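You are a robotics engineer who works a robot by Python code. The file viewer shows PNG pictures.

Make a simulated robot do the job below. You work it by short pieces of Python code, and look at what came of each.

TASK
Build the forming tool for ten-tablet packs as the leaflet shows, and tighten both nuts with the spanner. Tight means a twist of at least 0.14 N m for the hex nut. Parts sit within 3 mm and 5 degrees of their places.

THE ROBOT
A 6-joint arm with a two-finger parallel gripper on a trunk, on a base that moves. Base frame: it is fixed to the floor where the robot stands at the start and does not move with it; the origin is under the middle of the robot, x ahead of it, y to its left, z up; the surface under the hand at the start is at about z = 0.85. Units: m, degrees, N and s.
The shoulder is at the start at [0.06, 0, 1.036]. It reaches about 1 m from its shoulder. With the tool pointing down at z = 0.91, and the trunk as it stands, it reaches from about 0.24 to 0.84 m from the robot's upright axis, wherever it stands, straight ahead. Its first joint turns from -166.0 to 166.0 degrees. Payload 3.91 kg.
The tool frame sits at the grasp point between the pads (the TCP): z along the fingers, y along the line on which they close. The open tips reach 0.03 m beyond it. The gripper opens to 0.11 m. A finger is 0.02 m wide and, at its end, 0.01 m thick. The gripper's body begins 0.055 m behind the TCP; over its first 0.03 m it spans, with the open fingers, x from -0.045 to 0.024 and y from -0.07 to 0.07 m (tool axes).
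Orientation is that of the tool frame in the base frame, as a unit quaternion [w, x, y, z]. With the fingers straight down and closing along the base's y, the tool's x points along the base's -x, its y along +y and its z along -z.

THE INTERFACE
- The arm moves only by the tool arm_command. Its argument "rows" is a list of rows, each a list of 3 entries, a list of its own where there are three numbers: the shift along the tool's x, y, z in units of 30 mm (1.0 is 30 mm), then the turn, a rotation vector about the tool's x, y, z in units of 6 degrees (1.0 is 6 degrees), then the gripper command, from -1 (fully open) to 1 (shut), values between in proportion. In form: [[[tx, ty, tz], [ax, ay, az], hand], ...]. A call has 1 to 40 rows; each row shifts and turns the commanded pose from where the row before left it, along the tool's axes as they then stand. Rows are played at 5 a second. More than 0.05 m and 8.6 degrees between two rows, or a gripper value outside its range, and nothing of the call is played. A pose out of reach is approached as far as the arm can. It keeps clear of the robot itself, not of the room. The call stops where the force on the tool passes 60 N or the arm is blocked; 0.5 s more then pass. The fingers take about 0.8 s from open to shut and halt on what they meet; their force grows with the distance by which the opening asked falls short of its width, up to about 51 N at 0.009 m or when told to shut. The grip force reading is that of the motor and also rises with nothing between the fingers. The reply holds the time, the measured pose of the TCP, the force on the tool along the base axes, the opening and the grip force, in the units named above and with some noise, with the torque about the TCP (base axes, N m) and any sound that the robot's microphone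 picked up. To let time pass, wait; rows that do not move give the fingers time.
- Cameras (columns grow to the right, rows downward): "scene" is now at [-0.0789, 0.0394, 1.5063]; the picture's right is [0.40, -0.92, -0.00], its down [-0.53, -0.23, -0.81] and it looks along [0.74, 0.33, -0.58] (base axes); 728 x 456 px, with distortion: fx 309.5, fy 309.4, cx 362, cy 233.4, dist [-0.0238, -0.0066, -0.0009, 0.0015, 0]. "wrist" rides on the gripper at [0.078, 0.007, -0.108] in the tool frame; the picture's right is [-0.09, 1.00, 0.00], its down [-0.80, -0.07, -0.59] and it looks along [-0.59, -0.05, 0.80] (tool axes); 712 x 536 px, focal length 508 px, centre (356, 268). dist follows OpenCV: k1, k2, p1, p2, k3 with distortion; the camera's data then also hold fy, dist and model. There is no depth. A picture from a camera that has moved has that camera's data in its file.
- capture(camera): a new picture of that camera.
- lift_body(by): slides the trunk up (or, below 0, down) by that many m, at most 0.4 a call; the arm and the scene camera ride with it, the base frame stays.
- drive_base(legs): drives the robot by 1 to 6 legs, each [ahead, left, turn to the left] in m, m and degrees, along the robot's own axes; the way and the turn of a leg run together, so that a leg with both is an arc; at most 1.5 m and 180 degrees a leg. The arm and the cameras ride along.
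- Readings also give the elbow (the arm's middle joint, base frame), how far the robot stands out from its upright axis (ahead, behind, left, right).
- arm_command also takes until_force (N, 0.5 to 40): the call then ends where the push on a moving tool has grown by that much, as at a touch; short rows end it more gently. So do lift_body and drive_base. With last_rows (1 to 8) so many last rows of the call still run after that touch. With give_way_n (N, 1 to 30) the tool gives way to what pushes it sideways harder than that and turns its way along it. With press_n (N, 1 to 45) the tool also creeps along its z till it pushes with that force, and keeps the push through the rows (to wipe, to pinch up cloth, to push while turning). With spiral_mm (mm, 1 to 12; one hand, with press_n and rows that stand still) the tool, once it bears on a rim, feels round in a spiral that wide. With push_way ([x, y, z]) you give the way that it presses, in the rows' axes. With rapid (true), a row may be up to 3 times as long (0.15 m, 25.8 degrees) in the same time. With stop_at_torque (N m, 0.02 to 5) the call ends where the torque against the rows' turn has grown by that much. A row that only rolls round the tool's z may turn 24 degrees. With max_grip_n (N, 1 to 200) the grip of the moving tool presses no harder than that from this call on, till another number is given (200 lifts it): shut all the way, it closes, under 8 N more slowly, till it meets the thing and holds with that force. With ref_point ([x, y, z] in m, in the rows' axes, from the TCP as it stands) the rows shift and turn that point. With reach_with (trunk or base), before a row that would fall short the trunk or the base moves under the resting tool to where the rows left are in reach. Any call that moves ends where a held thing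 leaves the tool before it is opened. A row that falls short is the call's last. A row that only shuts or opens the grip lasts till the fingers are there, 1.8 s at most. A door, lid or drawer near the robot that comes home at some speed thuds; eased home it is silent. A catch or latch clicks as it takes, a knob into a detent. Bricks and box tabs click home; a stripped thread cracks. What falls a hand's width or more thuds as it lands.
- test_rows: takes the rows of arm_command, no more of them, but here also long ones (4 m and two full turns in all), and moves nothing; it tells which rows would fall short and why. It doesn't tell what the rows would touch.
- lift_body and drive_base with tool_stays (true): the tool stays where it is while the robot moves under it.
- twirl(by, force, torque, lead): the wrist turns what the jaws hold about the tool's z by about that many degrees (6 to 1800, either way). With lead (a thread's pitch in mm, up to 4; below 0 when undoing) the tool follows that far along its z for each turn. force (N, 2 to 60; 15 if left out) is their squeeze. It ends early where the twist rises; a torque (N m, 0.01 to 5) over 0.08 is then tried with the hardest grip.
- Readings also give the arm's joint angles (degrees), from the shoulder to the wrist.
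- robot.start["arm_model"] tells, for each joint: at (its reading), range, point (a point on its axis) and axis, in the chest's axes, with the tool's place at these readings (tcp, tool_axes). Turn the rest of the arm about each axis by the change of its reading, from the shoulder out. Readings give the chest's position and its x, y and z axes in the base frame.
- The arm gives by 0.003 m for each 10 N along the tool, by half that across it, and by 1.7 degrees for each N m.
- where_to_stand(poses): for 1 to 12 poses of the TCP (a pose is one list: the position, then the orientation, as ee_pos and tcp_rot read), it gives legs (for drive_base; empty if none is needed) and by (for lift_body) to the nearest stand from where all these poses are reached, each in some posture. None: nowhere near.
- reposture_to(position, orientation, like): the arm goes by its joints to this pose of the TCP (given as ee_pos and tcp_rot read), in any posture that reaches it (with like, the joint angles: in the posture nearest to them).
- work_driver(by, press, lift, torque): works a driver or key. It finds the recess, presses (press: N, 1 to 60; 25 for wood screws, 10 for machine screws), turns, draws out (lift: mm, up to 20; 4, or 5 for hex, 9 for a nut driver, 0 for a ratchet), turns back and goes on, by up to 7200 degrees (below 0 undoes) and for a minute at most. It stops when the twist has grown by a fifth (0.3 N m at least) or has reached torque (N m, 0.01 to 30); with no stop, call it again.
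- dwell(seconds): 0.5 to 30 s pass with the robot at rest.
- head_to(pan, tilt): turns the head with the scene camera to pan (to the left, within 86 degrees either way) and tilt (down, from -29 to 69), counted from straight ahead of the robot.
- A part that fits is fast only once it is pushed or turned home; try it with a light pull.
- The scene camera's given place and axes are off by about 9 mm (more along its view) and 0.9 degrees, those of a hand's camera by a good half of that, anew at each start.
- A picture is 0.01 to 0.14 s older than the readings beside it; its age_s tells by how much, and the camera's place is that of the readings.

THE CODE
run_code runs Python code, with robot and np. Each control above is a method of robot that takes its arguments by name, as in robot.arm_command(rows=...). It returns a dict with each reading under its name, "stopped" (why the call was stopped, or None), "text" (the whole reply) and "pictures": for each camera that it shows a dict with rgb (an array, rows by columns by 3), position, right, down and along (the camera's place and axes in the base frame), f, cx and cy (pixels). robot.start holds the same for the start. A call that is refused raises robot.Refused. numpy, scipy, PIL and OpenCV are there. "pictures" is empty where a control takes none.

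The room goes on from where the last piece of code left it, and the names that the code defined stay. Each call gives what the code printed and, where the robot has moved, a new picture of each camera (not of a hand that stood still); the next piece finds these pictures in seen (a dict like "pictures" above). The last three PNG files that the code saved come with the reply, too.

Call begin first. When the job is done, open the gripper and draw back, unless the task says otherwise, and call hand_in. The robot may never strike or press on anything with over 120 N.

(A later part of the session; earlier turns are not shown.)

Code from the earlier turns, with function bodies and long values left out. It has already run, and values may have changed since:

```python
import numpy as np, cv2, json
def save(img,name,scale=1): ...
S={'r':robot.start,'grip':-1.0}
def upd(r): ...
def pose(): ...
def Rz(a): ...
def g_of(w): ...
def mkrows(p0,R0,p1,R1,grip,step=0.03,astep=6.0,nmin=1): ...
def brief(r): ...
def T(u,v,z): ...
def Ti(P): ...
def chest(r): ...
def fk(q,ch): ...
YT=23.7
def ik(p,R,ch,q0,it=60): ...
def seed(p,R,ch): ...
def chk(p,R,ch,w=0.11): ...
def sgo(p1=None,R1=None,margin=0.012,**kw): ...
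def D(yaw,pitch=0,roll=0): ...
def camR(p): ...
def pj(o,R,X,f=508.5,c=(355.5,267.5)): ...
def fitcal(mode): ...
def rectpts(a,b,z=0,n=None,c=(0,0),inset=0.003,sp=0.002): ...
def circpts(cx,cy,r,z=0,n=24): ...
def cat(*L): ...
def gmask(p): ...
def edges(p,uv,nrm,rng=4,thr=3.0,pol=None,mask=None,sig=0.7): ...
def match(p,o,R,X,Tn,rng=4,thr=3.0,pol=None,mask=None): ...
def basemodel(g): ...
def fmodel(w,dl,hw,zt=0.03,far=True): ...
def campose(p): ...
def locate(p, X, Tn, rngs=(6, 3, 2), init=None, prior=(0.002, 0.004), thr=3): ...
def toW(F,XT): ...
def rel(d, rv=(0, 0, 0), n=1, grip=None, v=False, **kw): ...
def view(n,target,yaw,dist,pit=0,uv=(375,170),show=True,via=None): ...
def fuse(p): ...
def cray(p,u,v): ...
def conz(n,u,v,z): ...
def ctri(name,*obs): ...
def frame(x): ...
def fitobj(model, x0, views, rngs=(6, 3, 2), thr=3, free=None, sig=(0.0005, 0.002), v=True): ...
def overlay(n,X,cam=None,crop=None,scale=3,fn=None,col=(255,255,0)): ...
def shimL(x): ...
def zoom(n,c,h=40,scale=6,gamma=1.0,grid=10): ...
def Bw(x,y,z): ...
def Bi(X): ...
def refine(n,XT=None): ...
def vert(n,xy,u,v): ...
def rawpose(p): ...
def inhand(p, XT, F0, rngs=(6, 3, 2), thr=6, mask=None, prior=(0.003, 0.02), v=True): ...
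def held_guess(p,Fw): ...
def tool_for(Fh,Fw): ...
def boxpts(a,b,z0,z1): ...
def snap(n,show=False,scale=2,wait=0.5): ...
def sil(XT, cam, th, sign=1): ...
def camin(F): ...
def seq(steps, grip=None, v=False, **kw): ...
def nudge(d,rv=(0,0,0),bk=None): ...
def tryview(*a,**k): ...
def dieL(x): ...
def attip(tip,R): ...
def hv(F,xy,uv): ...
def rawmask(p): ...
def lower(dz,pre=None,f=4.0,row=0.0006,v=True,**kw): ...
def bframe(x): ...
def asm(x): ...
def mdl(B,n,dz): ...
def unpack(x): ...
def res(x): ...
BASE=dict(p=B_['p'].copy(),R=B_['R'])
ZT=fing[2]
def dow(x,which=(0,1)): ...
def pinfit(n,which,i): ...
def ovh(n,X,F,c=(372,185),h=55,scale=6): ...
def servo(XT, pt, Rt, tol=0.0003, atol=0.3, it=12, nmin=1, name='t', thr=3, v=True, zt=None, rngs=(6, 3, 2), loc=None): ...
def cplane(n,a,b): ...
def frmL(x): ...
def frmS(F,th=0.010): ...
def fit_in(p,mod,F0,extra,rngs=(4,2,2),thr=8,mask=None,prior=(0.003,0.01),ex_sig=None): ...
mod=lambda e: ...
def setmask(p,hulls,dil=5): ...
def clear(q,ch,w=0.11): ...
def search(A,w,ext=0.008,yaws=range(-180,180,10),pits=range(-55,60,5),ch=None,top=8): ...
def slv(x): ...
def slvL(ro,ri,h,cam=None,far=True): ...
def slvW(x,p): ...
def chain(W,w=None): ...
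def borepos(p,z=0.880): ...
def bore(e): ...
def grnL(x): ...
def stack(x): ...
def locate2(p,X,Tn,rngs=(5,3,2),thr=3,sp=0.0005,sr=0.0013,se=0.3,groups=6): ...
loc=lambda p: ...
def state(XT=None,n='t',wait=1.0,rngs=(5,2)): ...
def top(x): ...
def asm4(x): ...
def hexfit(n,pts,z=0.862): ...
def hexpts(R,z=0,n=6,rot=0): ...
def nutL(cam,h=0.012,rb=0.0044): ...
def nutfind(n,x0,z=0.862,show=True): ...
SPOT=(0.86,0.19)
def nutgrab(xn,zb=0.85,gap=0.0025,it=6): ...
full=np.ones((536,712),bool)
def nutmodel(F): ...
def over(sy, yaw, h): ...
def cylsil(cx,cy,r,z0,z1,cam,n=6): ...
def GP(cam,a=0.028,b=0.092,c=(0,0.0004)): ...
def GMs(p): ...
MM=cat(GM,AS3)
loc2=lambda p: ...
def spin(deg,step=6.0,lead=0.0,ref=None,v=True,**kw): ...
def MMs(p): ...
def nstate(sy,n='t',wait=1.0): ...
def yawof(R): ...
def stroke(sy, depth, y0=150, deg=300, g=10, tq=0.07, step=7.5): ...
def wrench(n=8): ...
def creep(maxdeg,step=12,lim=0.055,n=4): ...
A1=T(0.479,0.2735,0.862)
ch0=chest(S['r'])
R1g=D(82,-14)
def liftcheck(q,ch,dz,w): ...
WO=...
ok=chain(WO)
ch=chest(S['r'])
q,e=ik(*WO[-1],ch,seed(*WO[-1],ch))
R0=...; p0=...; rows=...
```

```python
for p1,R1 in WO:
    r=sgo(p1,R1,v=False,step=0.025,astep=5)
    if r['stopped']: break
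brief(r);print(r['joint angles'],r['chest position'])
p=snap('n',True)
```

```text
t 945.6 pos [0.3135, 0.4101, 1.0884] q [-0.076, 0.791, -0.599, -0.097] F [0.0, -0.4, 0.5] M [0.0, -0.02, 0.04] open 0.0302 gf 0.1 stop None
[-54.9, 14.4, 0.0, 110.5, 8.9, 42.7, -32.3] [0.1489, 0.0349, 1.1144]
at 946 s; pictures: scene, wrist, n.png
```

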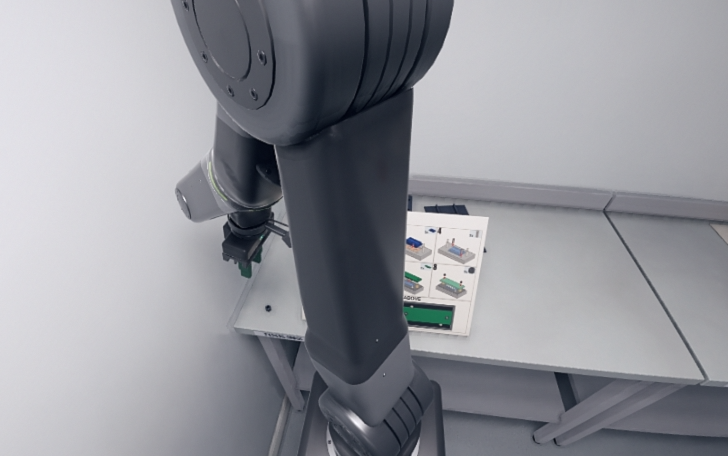

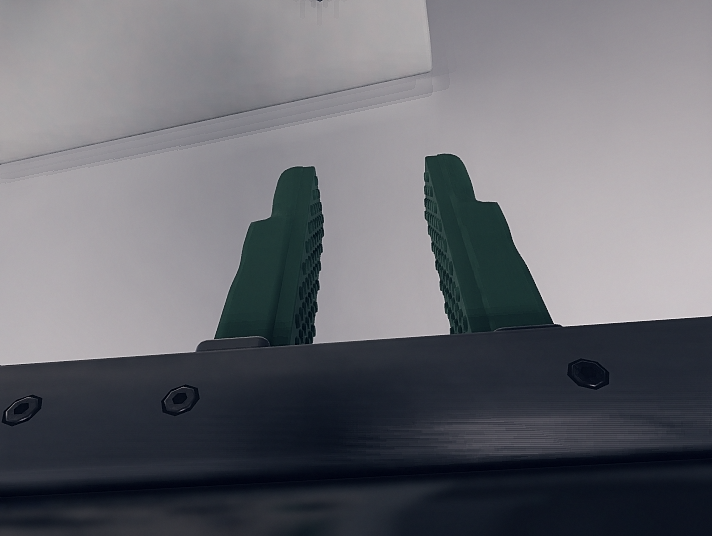

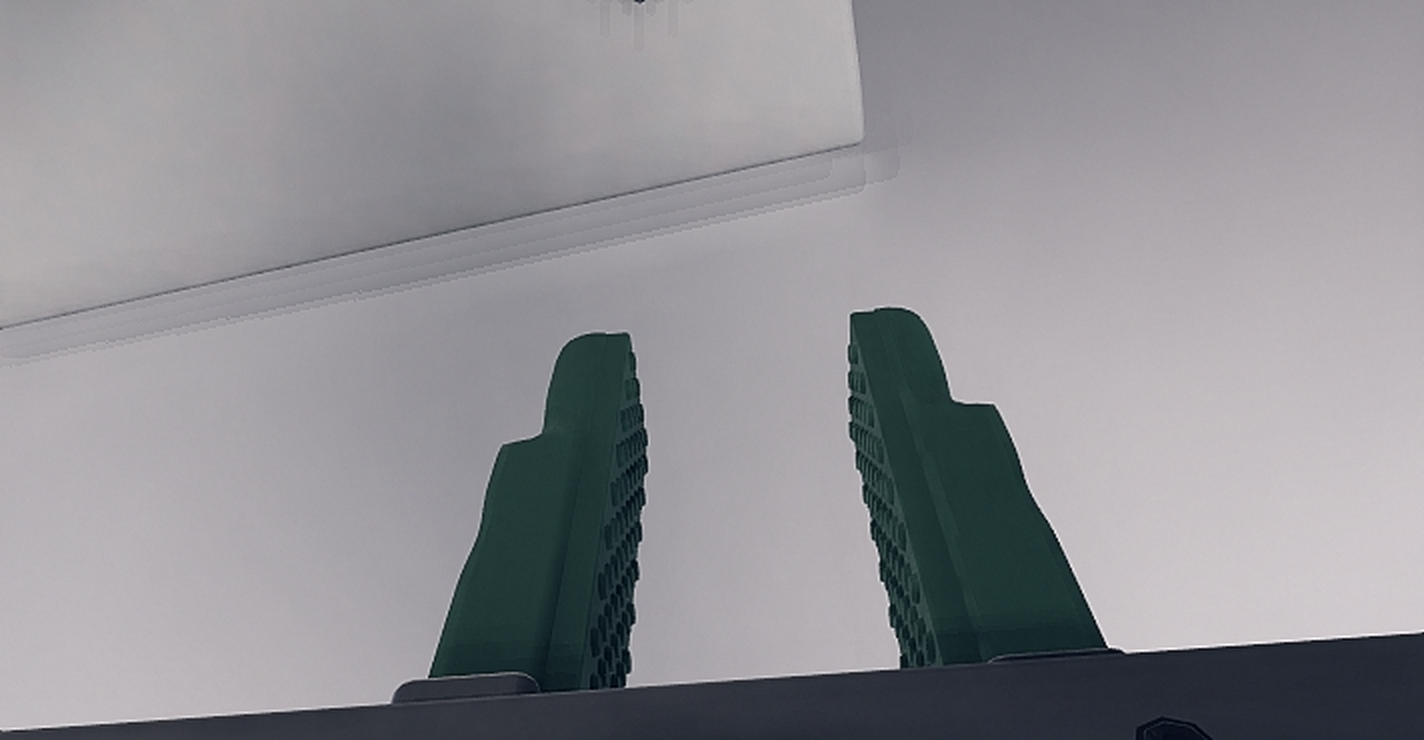

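```python
r=upd(robot.lift_body(by=-0.12));brief(r);print(r['joint angles'],r['chest position'])
pv=attip(T(0.479,0.268,0.895),R1g)
if chain([(pv,R1g)]): sgo(pv,R1g,step=0.015)
p=snap('n',True)
c=pj(*campose(p),T(0.479,0.2735,0.86))[0];print(c)
save(zoom('n',c,40,10),'z.png')
```

```text
t 948.1 pos [0.3129, 0.4098, 0.9696] q [-0.076, 0.791, -0.6, -0.097] F [1.4, -1.5, -0.5] M [0.0, 0.02, -0.02] open 0.0302 gf 0.0 stop None
[-54.8, 14.3, 0.0, 110.5, 8.9, 42.7, -32.3] [0.1483, 0.0354, 0.9942]
[0.478 0.261 0.924] (0.028, 5) (0.046, 4) 0.492 0.0 [-52.  23.   0. 109.  12.  37. -38.]
t 949.3 pos [0.3322, 0.4319, 0.9229] q [-0.076, 0.791, -0.6, -0.097] F [-0.5, 0.4, -0.7] M [-0.01, 0.03, 0.02] open 0.0302 gf 0.0 stop None
[368.6425 132.9835]
at 950 s; pictures: scene, wrist, n.png, z.png
```

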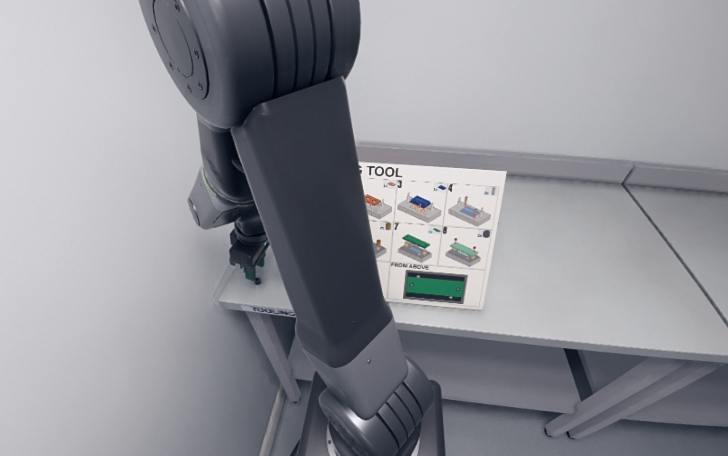

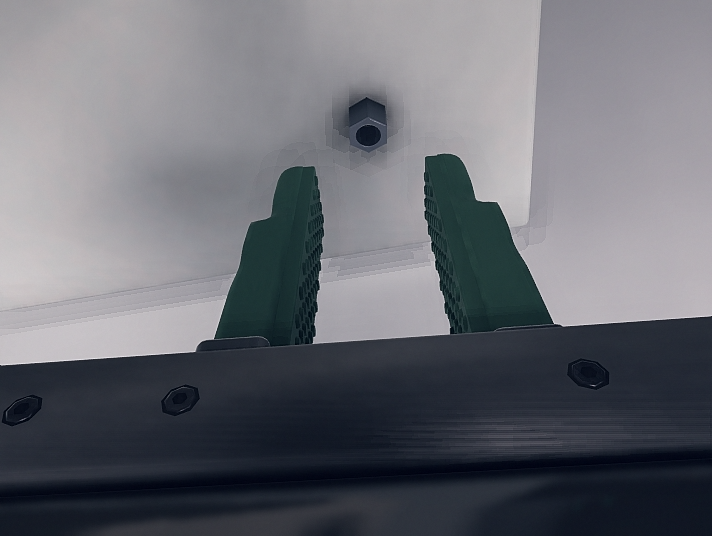

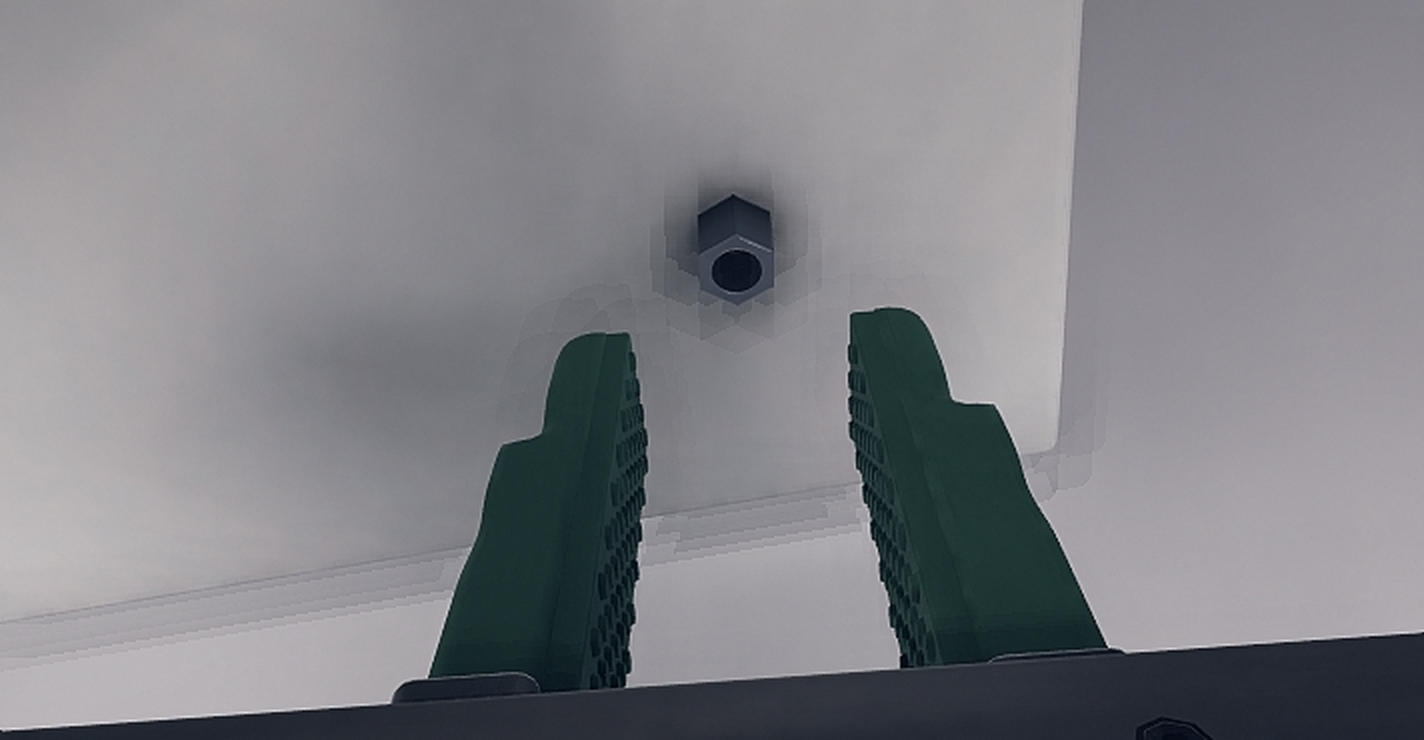

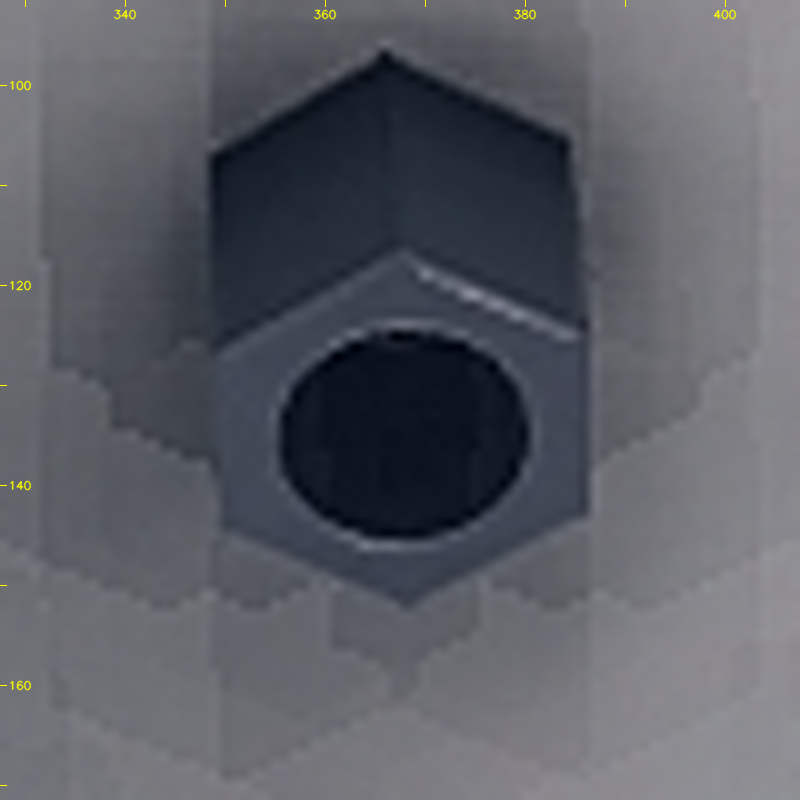

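```python
xn=nutfind('n',[0.479,0.2735,82],show=False)
R1g=D(xn[2],-14)
def gp(xn): return attip(T(xn[0],xn[1],0.858)+R1g[:,2]*0.003,R1g)
if chain([(gp(xn)+[0,0,0.012],R1g),(gp(xn),R1g)]):
    sgo(gp(xn)+[0,0,0.012],R1g,step=0.01,v=False)
    p=snap('n');xn=nutfind('n',xn,show=False);d=gp(xn)-p['tp'];print(d*1000)
    r=rel(d,n=6,until_force=4,v=True)
    p=snap('n');xn=nutfind('n',xn);print((gp(xn)-p['tp'])*1000,S['r']['mean force'])
```

```text
nut [ 0.4792  0.2729 79.2107] med 0.1 52
[0.478 0.266 0.896] (0.029, 5) (0.04, 4) 0.492 0.0 [-53.  27.   0. 110.  12.  31. -35.]
[0.478 0.266 0.884] (0.029, 5) (0.039, 4) 0.492 0.0 [-53.  29.   0. 110.  13.  29. -36.]
nut [ 0.4786  0.2727 79.8497] med 0.15 48
[ -1.5605   1.0899 -14.1827]
t 952.8 pos [0.3315, 0.4368, 0.8824] q [-0.073, 0.777, -0.618, -0.096] F [0.3, 0.2, 0.8] M [0.0, -0.01, -0.04] open 0.0302 gf 0.1 stop None
nut [ 0.4788  0.2737 79.1538] med 0.12 52
[-0.8669  0.2259  0.6677] [0.42, 0.02, -0.38]
at 953 s; pictures: scene, wrist, o.png
```

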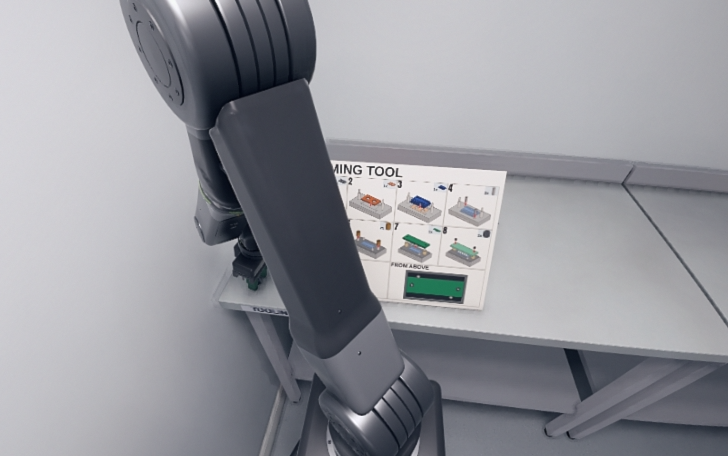

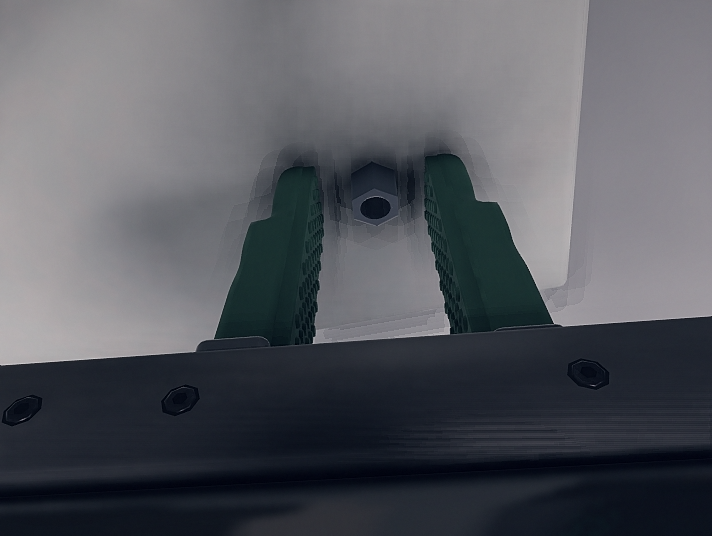

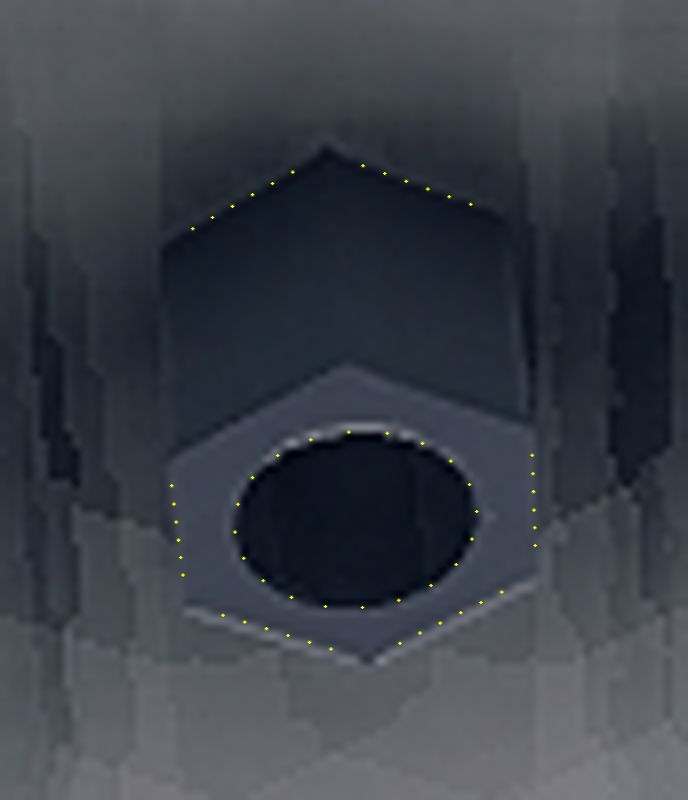

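```python
r=rel([0,0,0],grip=1,max_grip_n=25,v=True)
p=snap('g');Fw=dict(p=T(xn[0],xn[1],0.862),R=Rz(YT+xn[2]));F0=held_guess(p,Fw);print(F0['p']*1000,S['r']['mean force'])
sgo(attip(T(0.475,0.268,0.895),R1g),R1g,step=0.012)
p=snap('h')
FH=inhand(p,nutmodel(F0),F0,rngs=(4,2,2),mask=full,prior=(0.001,0.01))
save(ovh('h',nutL(camin(FH))[0],FH,c=(372,195),h=45,scale=9),'o.png')
```

```text
t 955.6 pos [0.3312, 0.4354, 0.8828] q [-0.073, 0.777, -0.618, -0.094] F [-0.2, -1.3, 1.6] M [-0.02, 0.02, -0.02] open 0.0127 gf 18.3 stop None
[-2.8243  0.3664 21.9242] [-0.26, -0.4, 1.76]
t 957.4 pos [0.3306, 0.4294, 0.9238] q [-0.075, 0.777, -0.618, -0.096] F [0.1, 0.0, 0.2] M [0.02, 0.02, 0.0] open 0.0126 gf 24.6 stop None
in hand [-1.18  0.01 20.91] rot [-0.03  0.68 -0.12] med 0.16 n 44
at 958 s; pictures: scene, wrist, o.png
```

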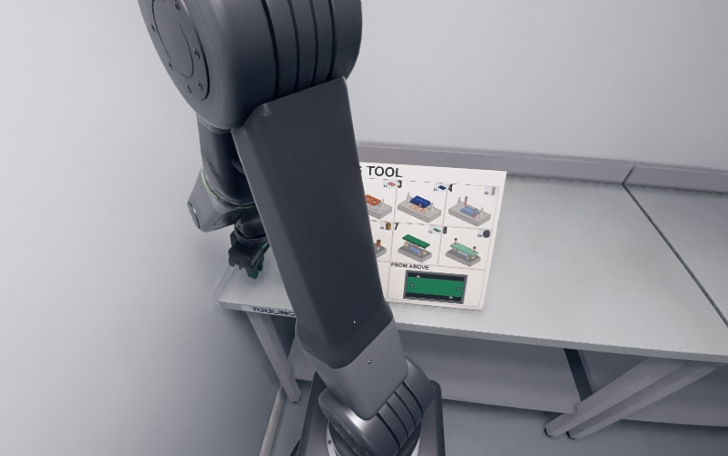

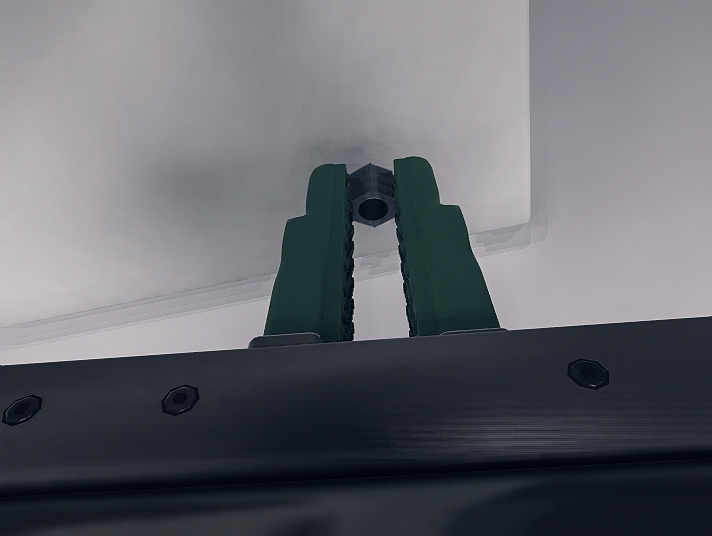

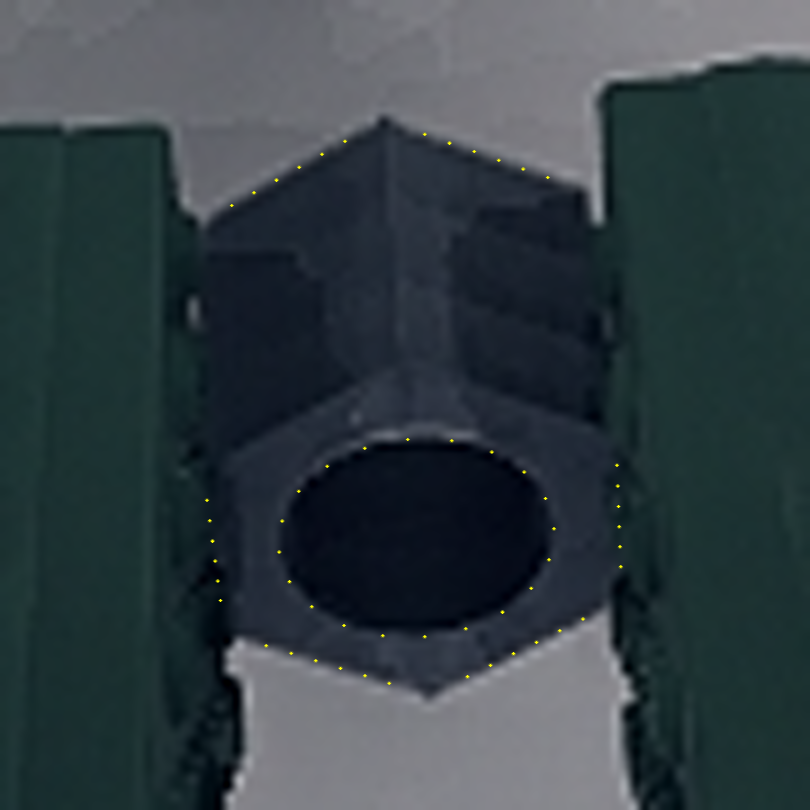

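```python
sgo(T(0.45,0.25,0.97),R1g,step=0.02,v=False)
r=upd(robot.lift_body(by=0.12));brief(r);print(r['joint angles'],r['chest position'])
Rg=D(0,-14)
pS,_=tool_for(FH,dict(p=T(*SPOT,0.862+0.04),R=Rg@FH['R']))
W=WO[4:0:-1]+[(T(0.85,0.15,1.12),D(40,-10)),(pS+[0,0,0.08],Rg),(pS,Rg)]
if chain(W):
    for p1,R1 in W:
        r=sgo(p1,R1,v=False,step=0.025,astep=5)
        if r['stopped']: break
    brief(r)
p=snap('a');print('nut top',Ti(p['tp']+p['tR']@FH['p']),'axis',np.round((p['tR']@FH['R'])[:,2],4))
```

```text
t 961.0 pos [0.3088, 0.4086, 1.0887] q [-0.075, 0.777, -0.618, -0.096] F [-0.1, -0.4, -0.4] M [0.01, 0.06, 0.02] open 0.0126 gf 24.8 stop None
[-55.9, 14.1, 0.0, 110.9, 8.2, 42.4, -28.1] [0.1493, 0.035, 1.1131]
[0.44 0.22 1.18] (0.107, 5) (0.062, 5) 0.524 0.0 [-53.   2.   0. 106.   8.  60. -31.]
[0.5  0.16 1.23] (0.119, 5) (0.098, 4) 0.469 0.0 [-39.   3.   0.  96.   7.  74. -44.]
[0.6  0.13 1.24] (0.089, 5) (0.128, 4) 0.369 0.0 [-28.  14.   0.  83.   4.  80. -54.]
[0.76 0.13 1.21] (0.085, 5) (0.113, 4) 0.208 0.0 [-22.  36.   0.  58.   0.  86. -60.]
[0.85 0.15 1.12] (0.148, 5) (0.114, 4) 0.129 0.0 [-19.  48.   0.  53.   4.  70. -21.]
[0.854 0.19  1.002] (0.105, 3) (0.057, 4) 0.133 0.0 [-25.  55.   0.  61.  -8.  51.  30.]
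[0.854 0.19  0.922] (0.054, 3) (0.057, 4) 0.163 0.0 [-25.  62.   0.  63.  -9.  43.  32.]
t 973.1 pos [0.7067, 0.5193, 0.9244] q [0.121, -0.202, 0.972, 0.025] F [-0.1, -0.5, 0.2] M [-0.01, -0.04, -0.02] open 0.0126 gf 25.0 stop None
nut top [0.8602 0.1908 0.904 ] axis [-0.001   0.0052  1.    ]
at 974 s; pictures: scene, wrist
```

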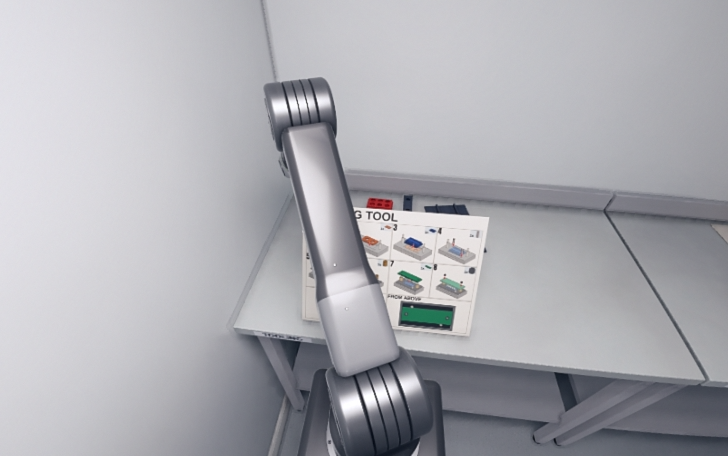

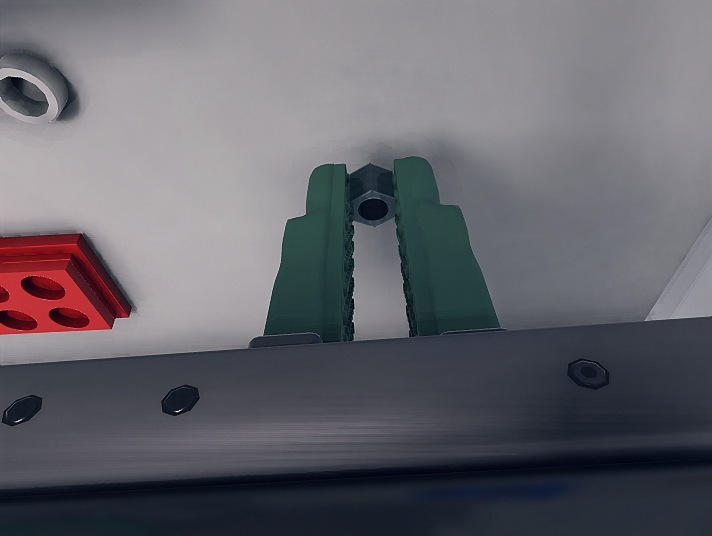

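```python
rel([0,0,-0.036],n=3)
r=lower(0.011,f=2.5,row=0.0005)
p=snap('a',wait=1.0);N0=Ti(p['tp']+p['tR']@FH['p']);print('nut top',N0,S['r']['mean force'])
if r['stopped'] and N0[2]<0.8645:
    rel([0,0,0],grip=g_of(0.028),max_grip_n=200)
    rel([0,0,0.012],n=2)
    sgo(T(N0[0],N0[1],0.85+ZT+0.016),D(0,0),v=True)
    p=snap('n')
    xn=nutfind('n',[N0[0],N0[1],0])
```

```text
t 979.0 pos [0.7069, 0.5178, 0.8817] q [0.12, -0.202, 0.972, 0.025] F [0.1, 0.5, 0.1] M [0.02, 0.02, 0.01] open 0.0126 gf 24.7 stop stopped in row 17: the force on the tool changed by as much as was asked; the commanded pose now lies on the row's line, as far along as the tool got
nut top [0.8607 0.1894 0.8623] [0.09, 0.2, 0.48]
t 982.8 pos [0.7128, 0.5207, 0.898] q [-0.001, -0.208, 0.978, -0.001] F [-0.4, -0.2, -0.2] M [-0.03, 0.01, -0.02] open 0.0282 gf 0.2 stop None
nut [ 0.8608  0.1888 -0.6772] med 0.29 29
at 983 s; pictures: scene, wrist, o.png
```

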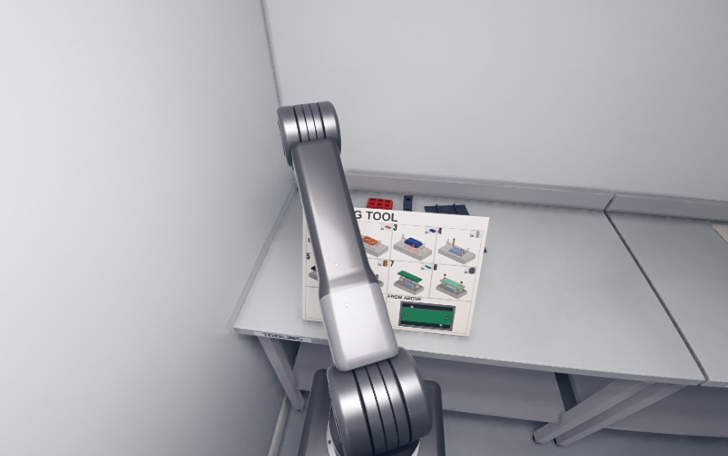

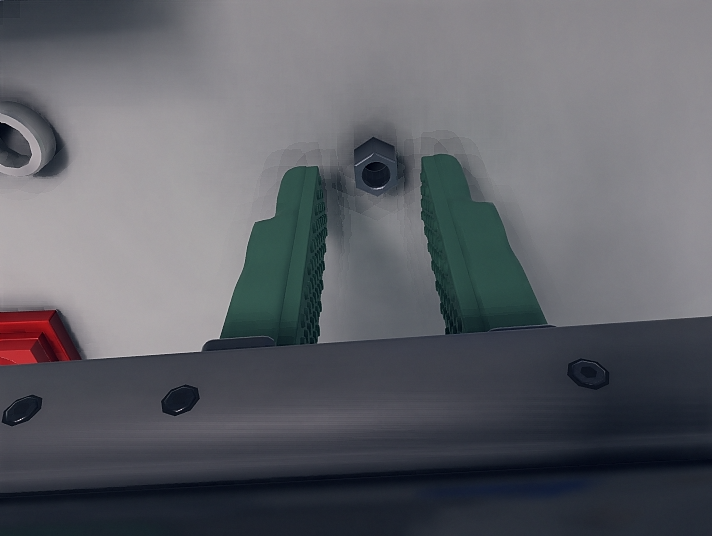

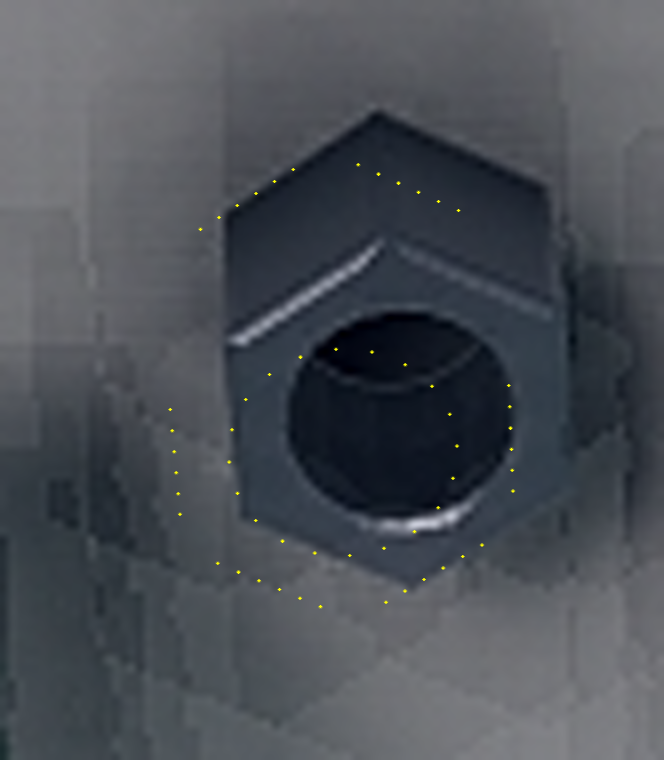

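```python
g0=conz('n',376.3,175.5,0.862);print(g0)
xn=nutfind('n',[g0[0],g0[1],0],show=False)
xn=nutgrab(xn,it=5)
p=snap('n');xn=nutfind('n',xn);print(p['tR'].T@(T(xn[0],xn[1],0.862)-p['tp'])*1000)
```

```text
[0.8598 0.1914 0.862 ]
nut [0.8595 0.1911 0.2701] med 0.19 52
nut [ 0.8595  0.1911 -0.2604] med 0.18 52
  err [ 2.3   1.51 15.27] [ 0.02 -0.01 -0.56]
nut [0.86   0.1912 0.3829] med 0.16 49
  err [-1.71  1.05 -0.32] [-0.02  0.04  0.11]
nut [0.8593 0.1907 0.9932] med 0.19 51
  err [ 0.38 -0.88 -0.63] [0.   0.01 0.72]
nut [0.8593 0.1907 0.7871] med 0.18 50
  err [ 0.4  -0.87 -0.63] [0.   0.01 0.52]
nut [0.8598 0.1915 0.2512] med 0.16 50
  err [ 1.24  0.48 -0.5 ] [ 0.05 -0.07 -0.07]
nut [0.8592 0.1906 0.8596] med 0.15 52
[-0.6231 -0.4686 20.2209]
at 990 s; pictures: scene, wrist, o.png
```

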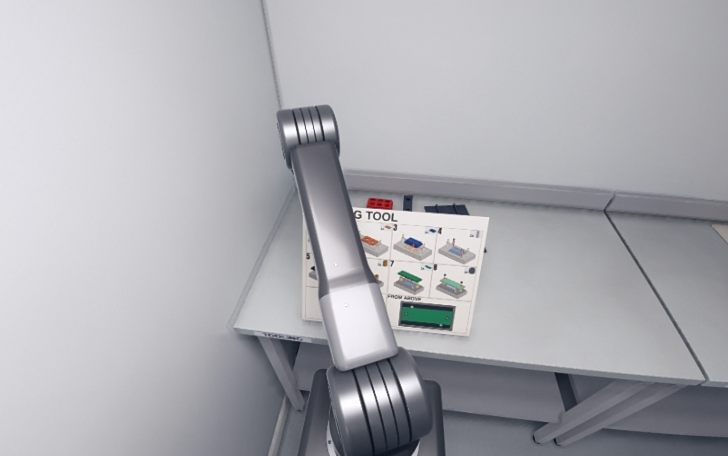

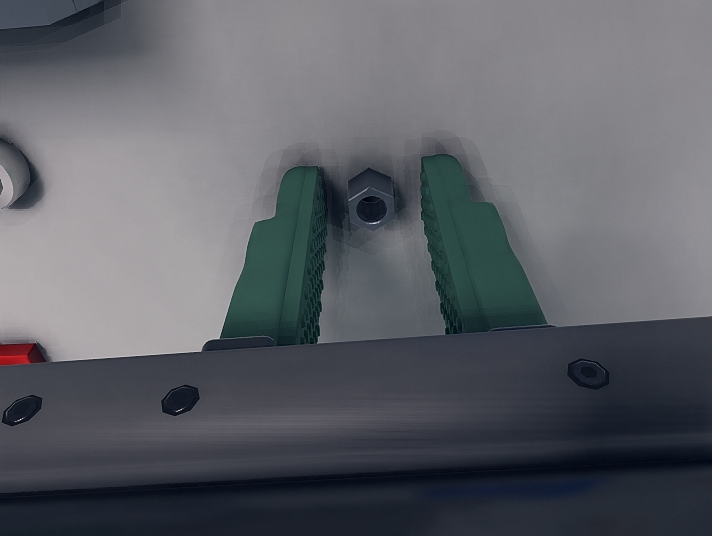

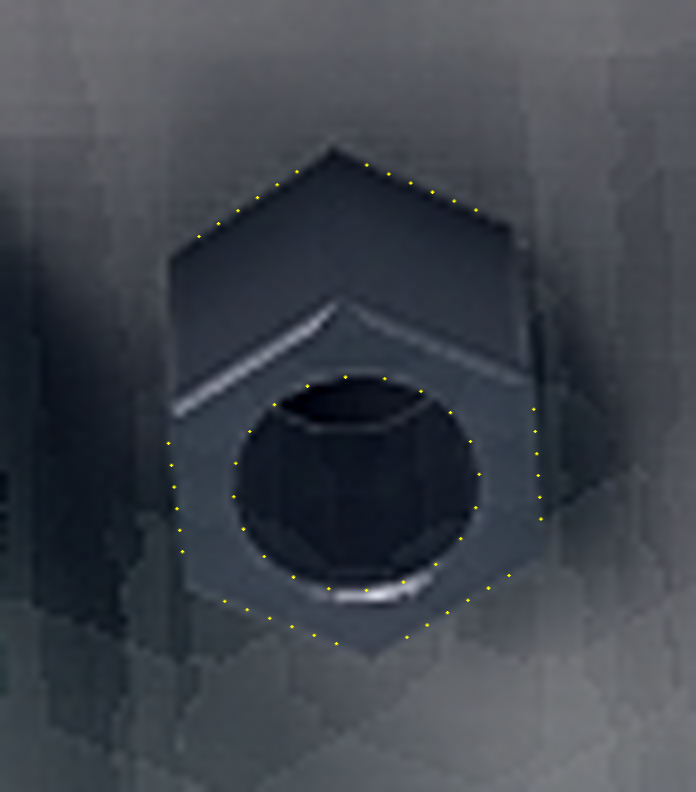

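```python
r=rel([0,0,0],grip=1,max_grip_n=25,v=True)
p=snap('g');Fw=dict(p=T(xn[0],xn[1],0.862),R=Rz(YT+xn[2]));F0=held_guess(p,Fw);print(F0['p']*1000,S['r']['mean force'])
rel([0,0,0.04],n=3,v=True)
p=snap('h')
FH=inhand(p,nutmodel(F0),F0,rngs=(5,3,2),mask=full,prior=(0.001,0.01))
save(ovh('h',nutL(camin(FH))[0],FH,c=(372,195),h=45,scale=9),'o.png')
print(FH)
```

```text
t 991.4 pos [0.7099, 0.5199, 0.8823] q [-0.004, -0.207, 0.978, 0.0] F [1.2, -0.9, 0.0] M [-0.04, 0.0, 0.01] open 0.0124 gf 24.4 stop None
[-1.017  -0.4691 20.2348] [0.14, -0.34, -0.12]
t 993.0 pos [0.7104, 0.5186, 0.9218] q [-0.004, -0.207, 0.978, 0.0] F [0.8, -0.3, 0.5] M [-0.02, 0.05, 0.01] open 0.0124 gf 24.9 stop None
in hand [-0.26 -0.02 19.31] rot [-0.36 -0.16  0.25] med 0.13 n 36
{'p': array([-0.0003, -0.    ,  0.0193]), 'R': array([[-0.9999,  0.0075,  0.0105],
       [ 0.0074,  1.    , -0.0036],
       [-0.0105, -0.0036, -0.9999]])}
at 993 s; pictures: scene, wrist, o.png
```

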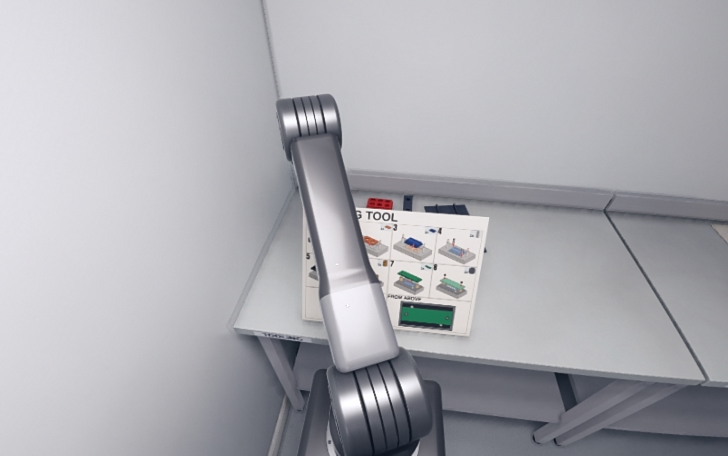

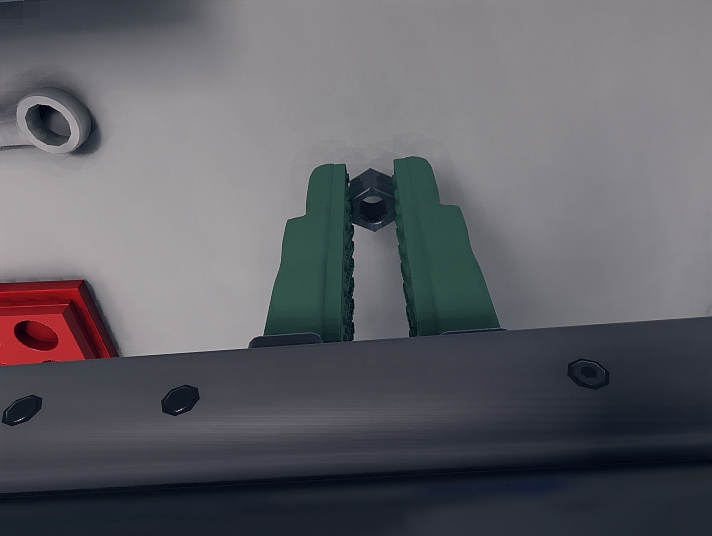

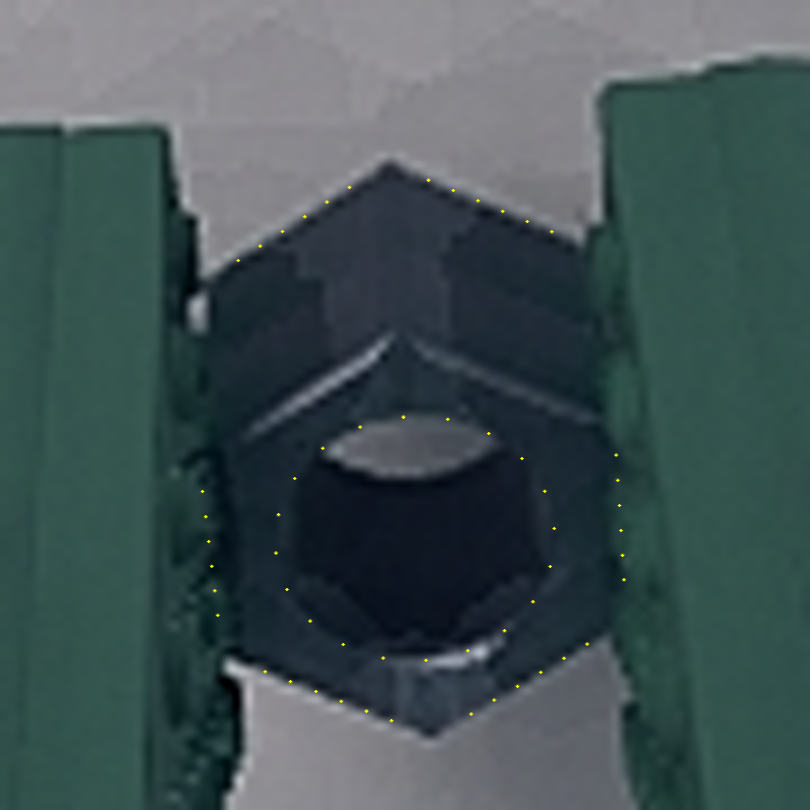

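```python
FH=dict(p=np.array([-0.0006,0,0.0199]),R=np.diag([-1.,1,-1]))
HELD=[(FH['p']+np.array([[0.0076*np.cos(a),0.0076*np.sin(a),z] for a in np.radians(np.arange(0,360,60)) for z in (0,0.012)]))]
W=[(T(0.85,0.18,1.01),D(0,0)),(T(0.80,0.12,1.01),D(80,0)),over(1,150,0.035),over(1,150,0.008)]
if chain(W+[(W[-1][0]-[0,0,0.018],D(y,0)) for y in (90,30,-30,-90,-150)]):
    for p1,R1 in W: r=sgo(p1,R1,v=False,step=0.025,astep=8)
    p=servo(MM,*over(1,150,0.002),tol=0.0003,atol=0.35,it=8,loc=loc2,zt=0.001)
    cam=Bi(campose(p)[0])
    XT=toW(BASE,cat(cylsil(0,0.076,0.004,0.051,0.059,cam),circpts(0,0.076,0.004,0.050)))
    overlay('t',np.vstack([MM[0],XT[0]]),crop=(200,0,712,370),scale=2,fn='o.png')
    overlay('t',np.vstack([XT[0]]),crop=(335,135,415,215),scale=12,fn='o2.png')
    print(p['ok'],p['q'])
```

```text
[0.85 0.18 1.01] (0.075, 3) (0.056, 4) 0.141 0.0 [-23.  59.   0.  50.   0.  71.  23.]
[0.8  0.12 1.01] (0.114, 5) (0.068, 4) 0.144 0.0 [-19.  51.   0.  66.   0.  63. -60.]
[0.75  0.107 1.007] (0.069, 5) (0.123, 4) 0.174 0.0 [ -20.   46.    0.   77.    0.   57. -129.]
[0.75  0.107 0.98 ] (0.077, 5) (0.135, 4) 0.198 0.0 [ -20.   48.    0.   77.    0.   54. -129.]
[0.75  0.107 0.962] (0.073, 3) (0.135, 4) 0.204 0.0 [-20.  50.   0.  78.   0.  52. -69.]
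[0.75  0.107 0.962] (0.045, 5) (0.135, 4) 0.214 0.0 [-20.  50.   0.  78.   0.  52.  -9.]
[0.75  0.107 0.962] (0.038, 5) (0.135, 4) 0.224 0.0 [-20.  50.   0.  78.   0.  52.  51.]
[0.75  0.107 0.962] (0.056, 5) (0.126, 5) 0.214 0.0 [-20.  50.   0.  78.   0.  52. 111.]
[0.75  0.107 0.962] (0.071, 5) (0.128, 5) 0.191 0.0 [-20.  50.   0.  78.   0.  52. 171.]
  err mm [ 0.46 -1.11 -7.62] deg [ 0.1  -0.01 -0.06] med 0.27 n 109
  err mm [-0.02 -0.7  -0.38] deg [ 0.09 -0.06 -0.09] med 0.21 n 118
  err mm [-0.09  0.87 -0.37] deg [ 0.12 -0.01 -0.08] med 0.29 n 115
  err mm [ 1.22  0.29 -0.01] deg [ 0.12 -0.07 -0.1 ] med 0.23 n 107
  err mm [-0.3   0.39 -0.08] deg [ 0.11 -0.02 -0.07] med 0.23 n 116
  err mm [-0.3   0.39 -0.1 ] deg [ 0.11 -0.02 -0.07] med 0.22 n 116
  err mm [-0.28 -0.22  0.45] deg [ 0.09 -0.06 -0.07] med 0.28 n 115
True [-20.1, 49.1, 0.0, 77.4, -0.1, 53.4, -129.2]
at 1008 s; pictures: scene, wrist, o.png, o2.png
```

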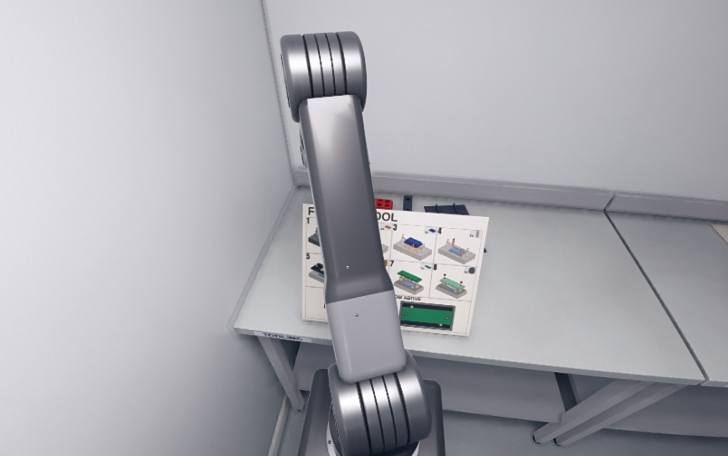

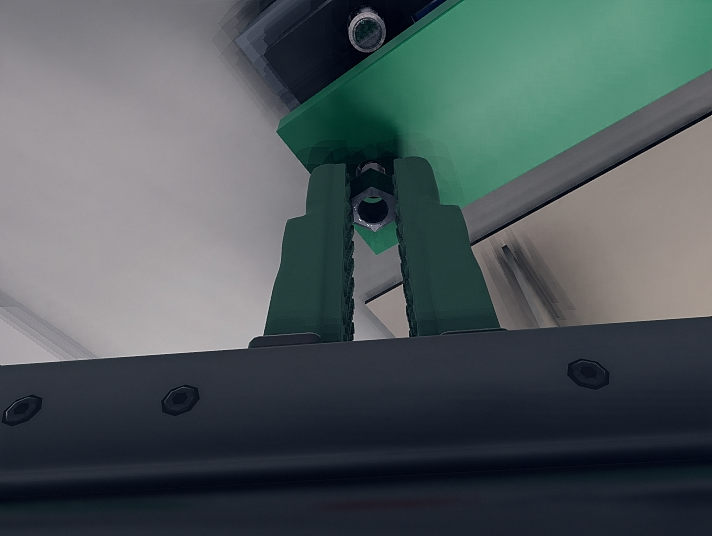

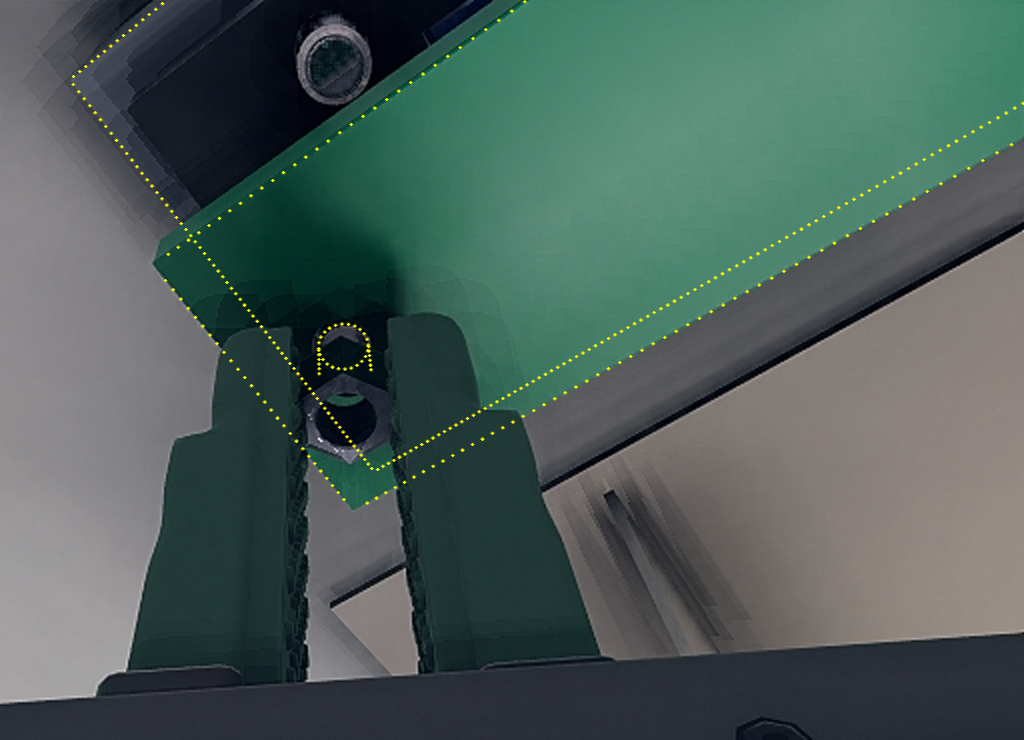

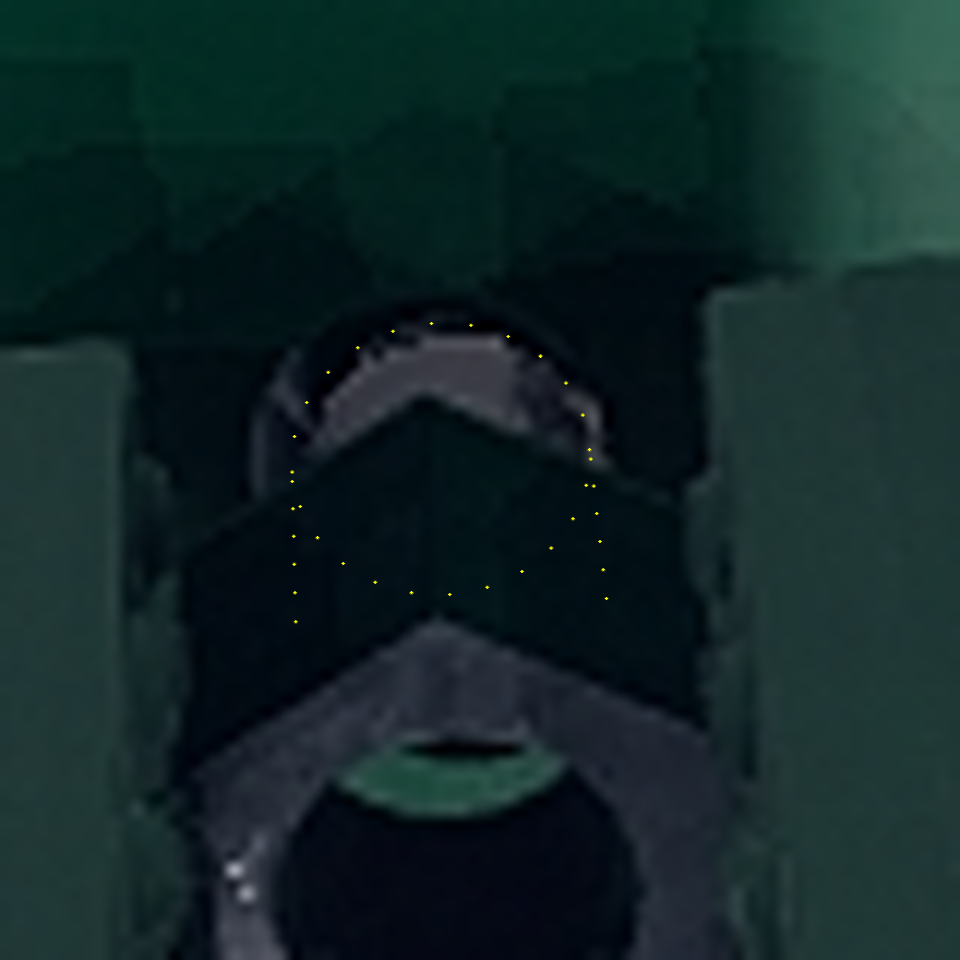

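```python
def nst(sy,n='t',wait=1.0):
    ax=nstate(sy,n,wait);d=ax[2]+0.0335-FH['p'][2]-0.012;print('   underside',round(d*1000,2));return d
nst(1)
r=lower(0.008,f=2.5,row=0.0005);nst(1)
r=lower(0.003,f=3.5,row=0.0005);nst(1)
save(zoom('t',(372,190),55,8),'o.png')
```

```text
tool axis mm [ 0.75 -0.09 -0.07] tilt [-0.06 -0.09] yaw 150.1 F [ 0.1  0.2 -0.4] M [0.02, -0.02, -0.04] open 0.0124 med 0.31 117
   underside 1.53
t 1010.3 pos [0.644, 0.4007, 0.971] q [0.001, 0.999, -0.054, 0.001] F [0.6, -0.5, 0.1] M [-0.06, -0.03, -0.01] open 0.0124 gf 25.0 stop stopped in row 3: the force on the tool changed by as much as was asked; the commanded pose now lies on the row's line, as far along as the tool got
tool axis mm [ 0.29  0.54 -0.11] tilt [ 0.08 -0.15] yaw 150.1 F [ 0.7 -1.4  0.1] M [-0.01, -0.01, 0.02] open 0.0124 med 0.26 116
   underside 1.49
t 1012.8 pos [0.644, 0.3995, 0.9686] q [0.001, 0.999, -0.054, 0.0] F [-0.5, -0.5, 0.2] M [0.01, -0.02, 0.01] open 0.0124 gf 24.8 stop None
tool axis mm [ 0.47 -0.31 -3.52] tilt [ 0.02 -0.19] yaw 150.1 F [ 0.2 -2.5 -0.3] M [-0.07, -0.04, 0.02] open 0.0124 med 0.27 116
   underside -1.92
at 1014 s; pictures: scene, wrist, o.png
```

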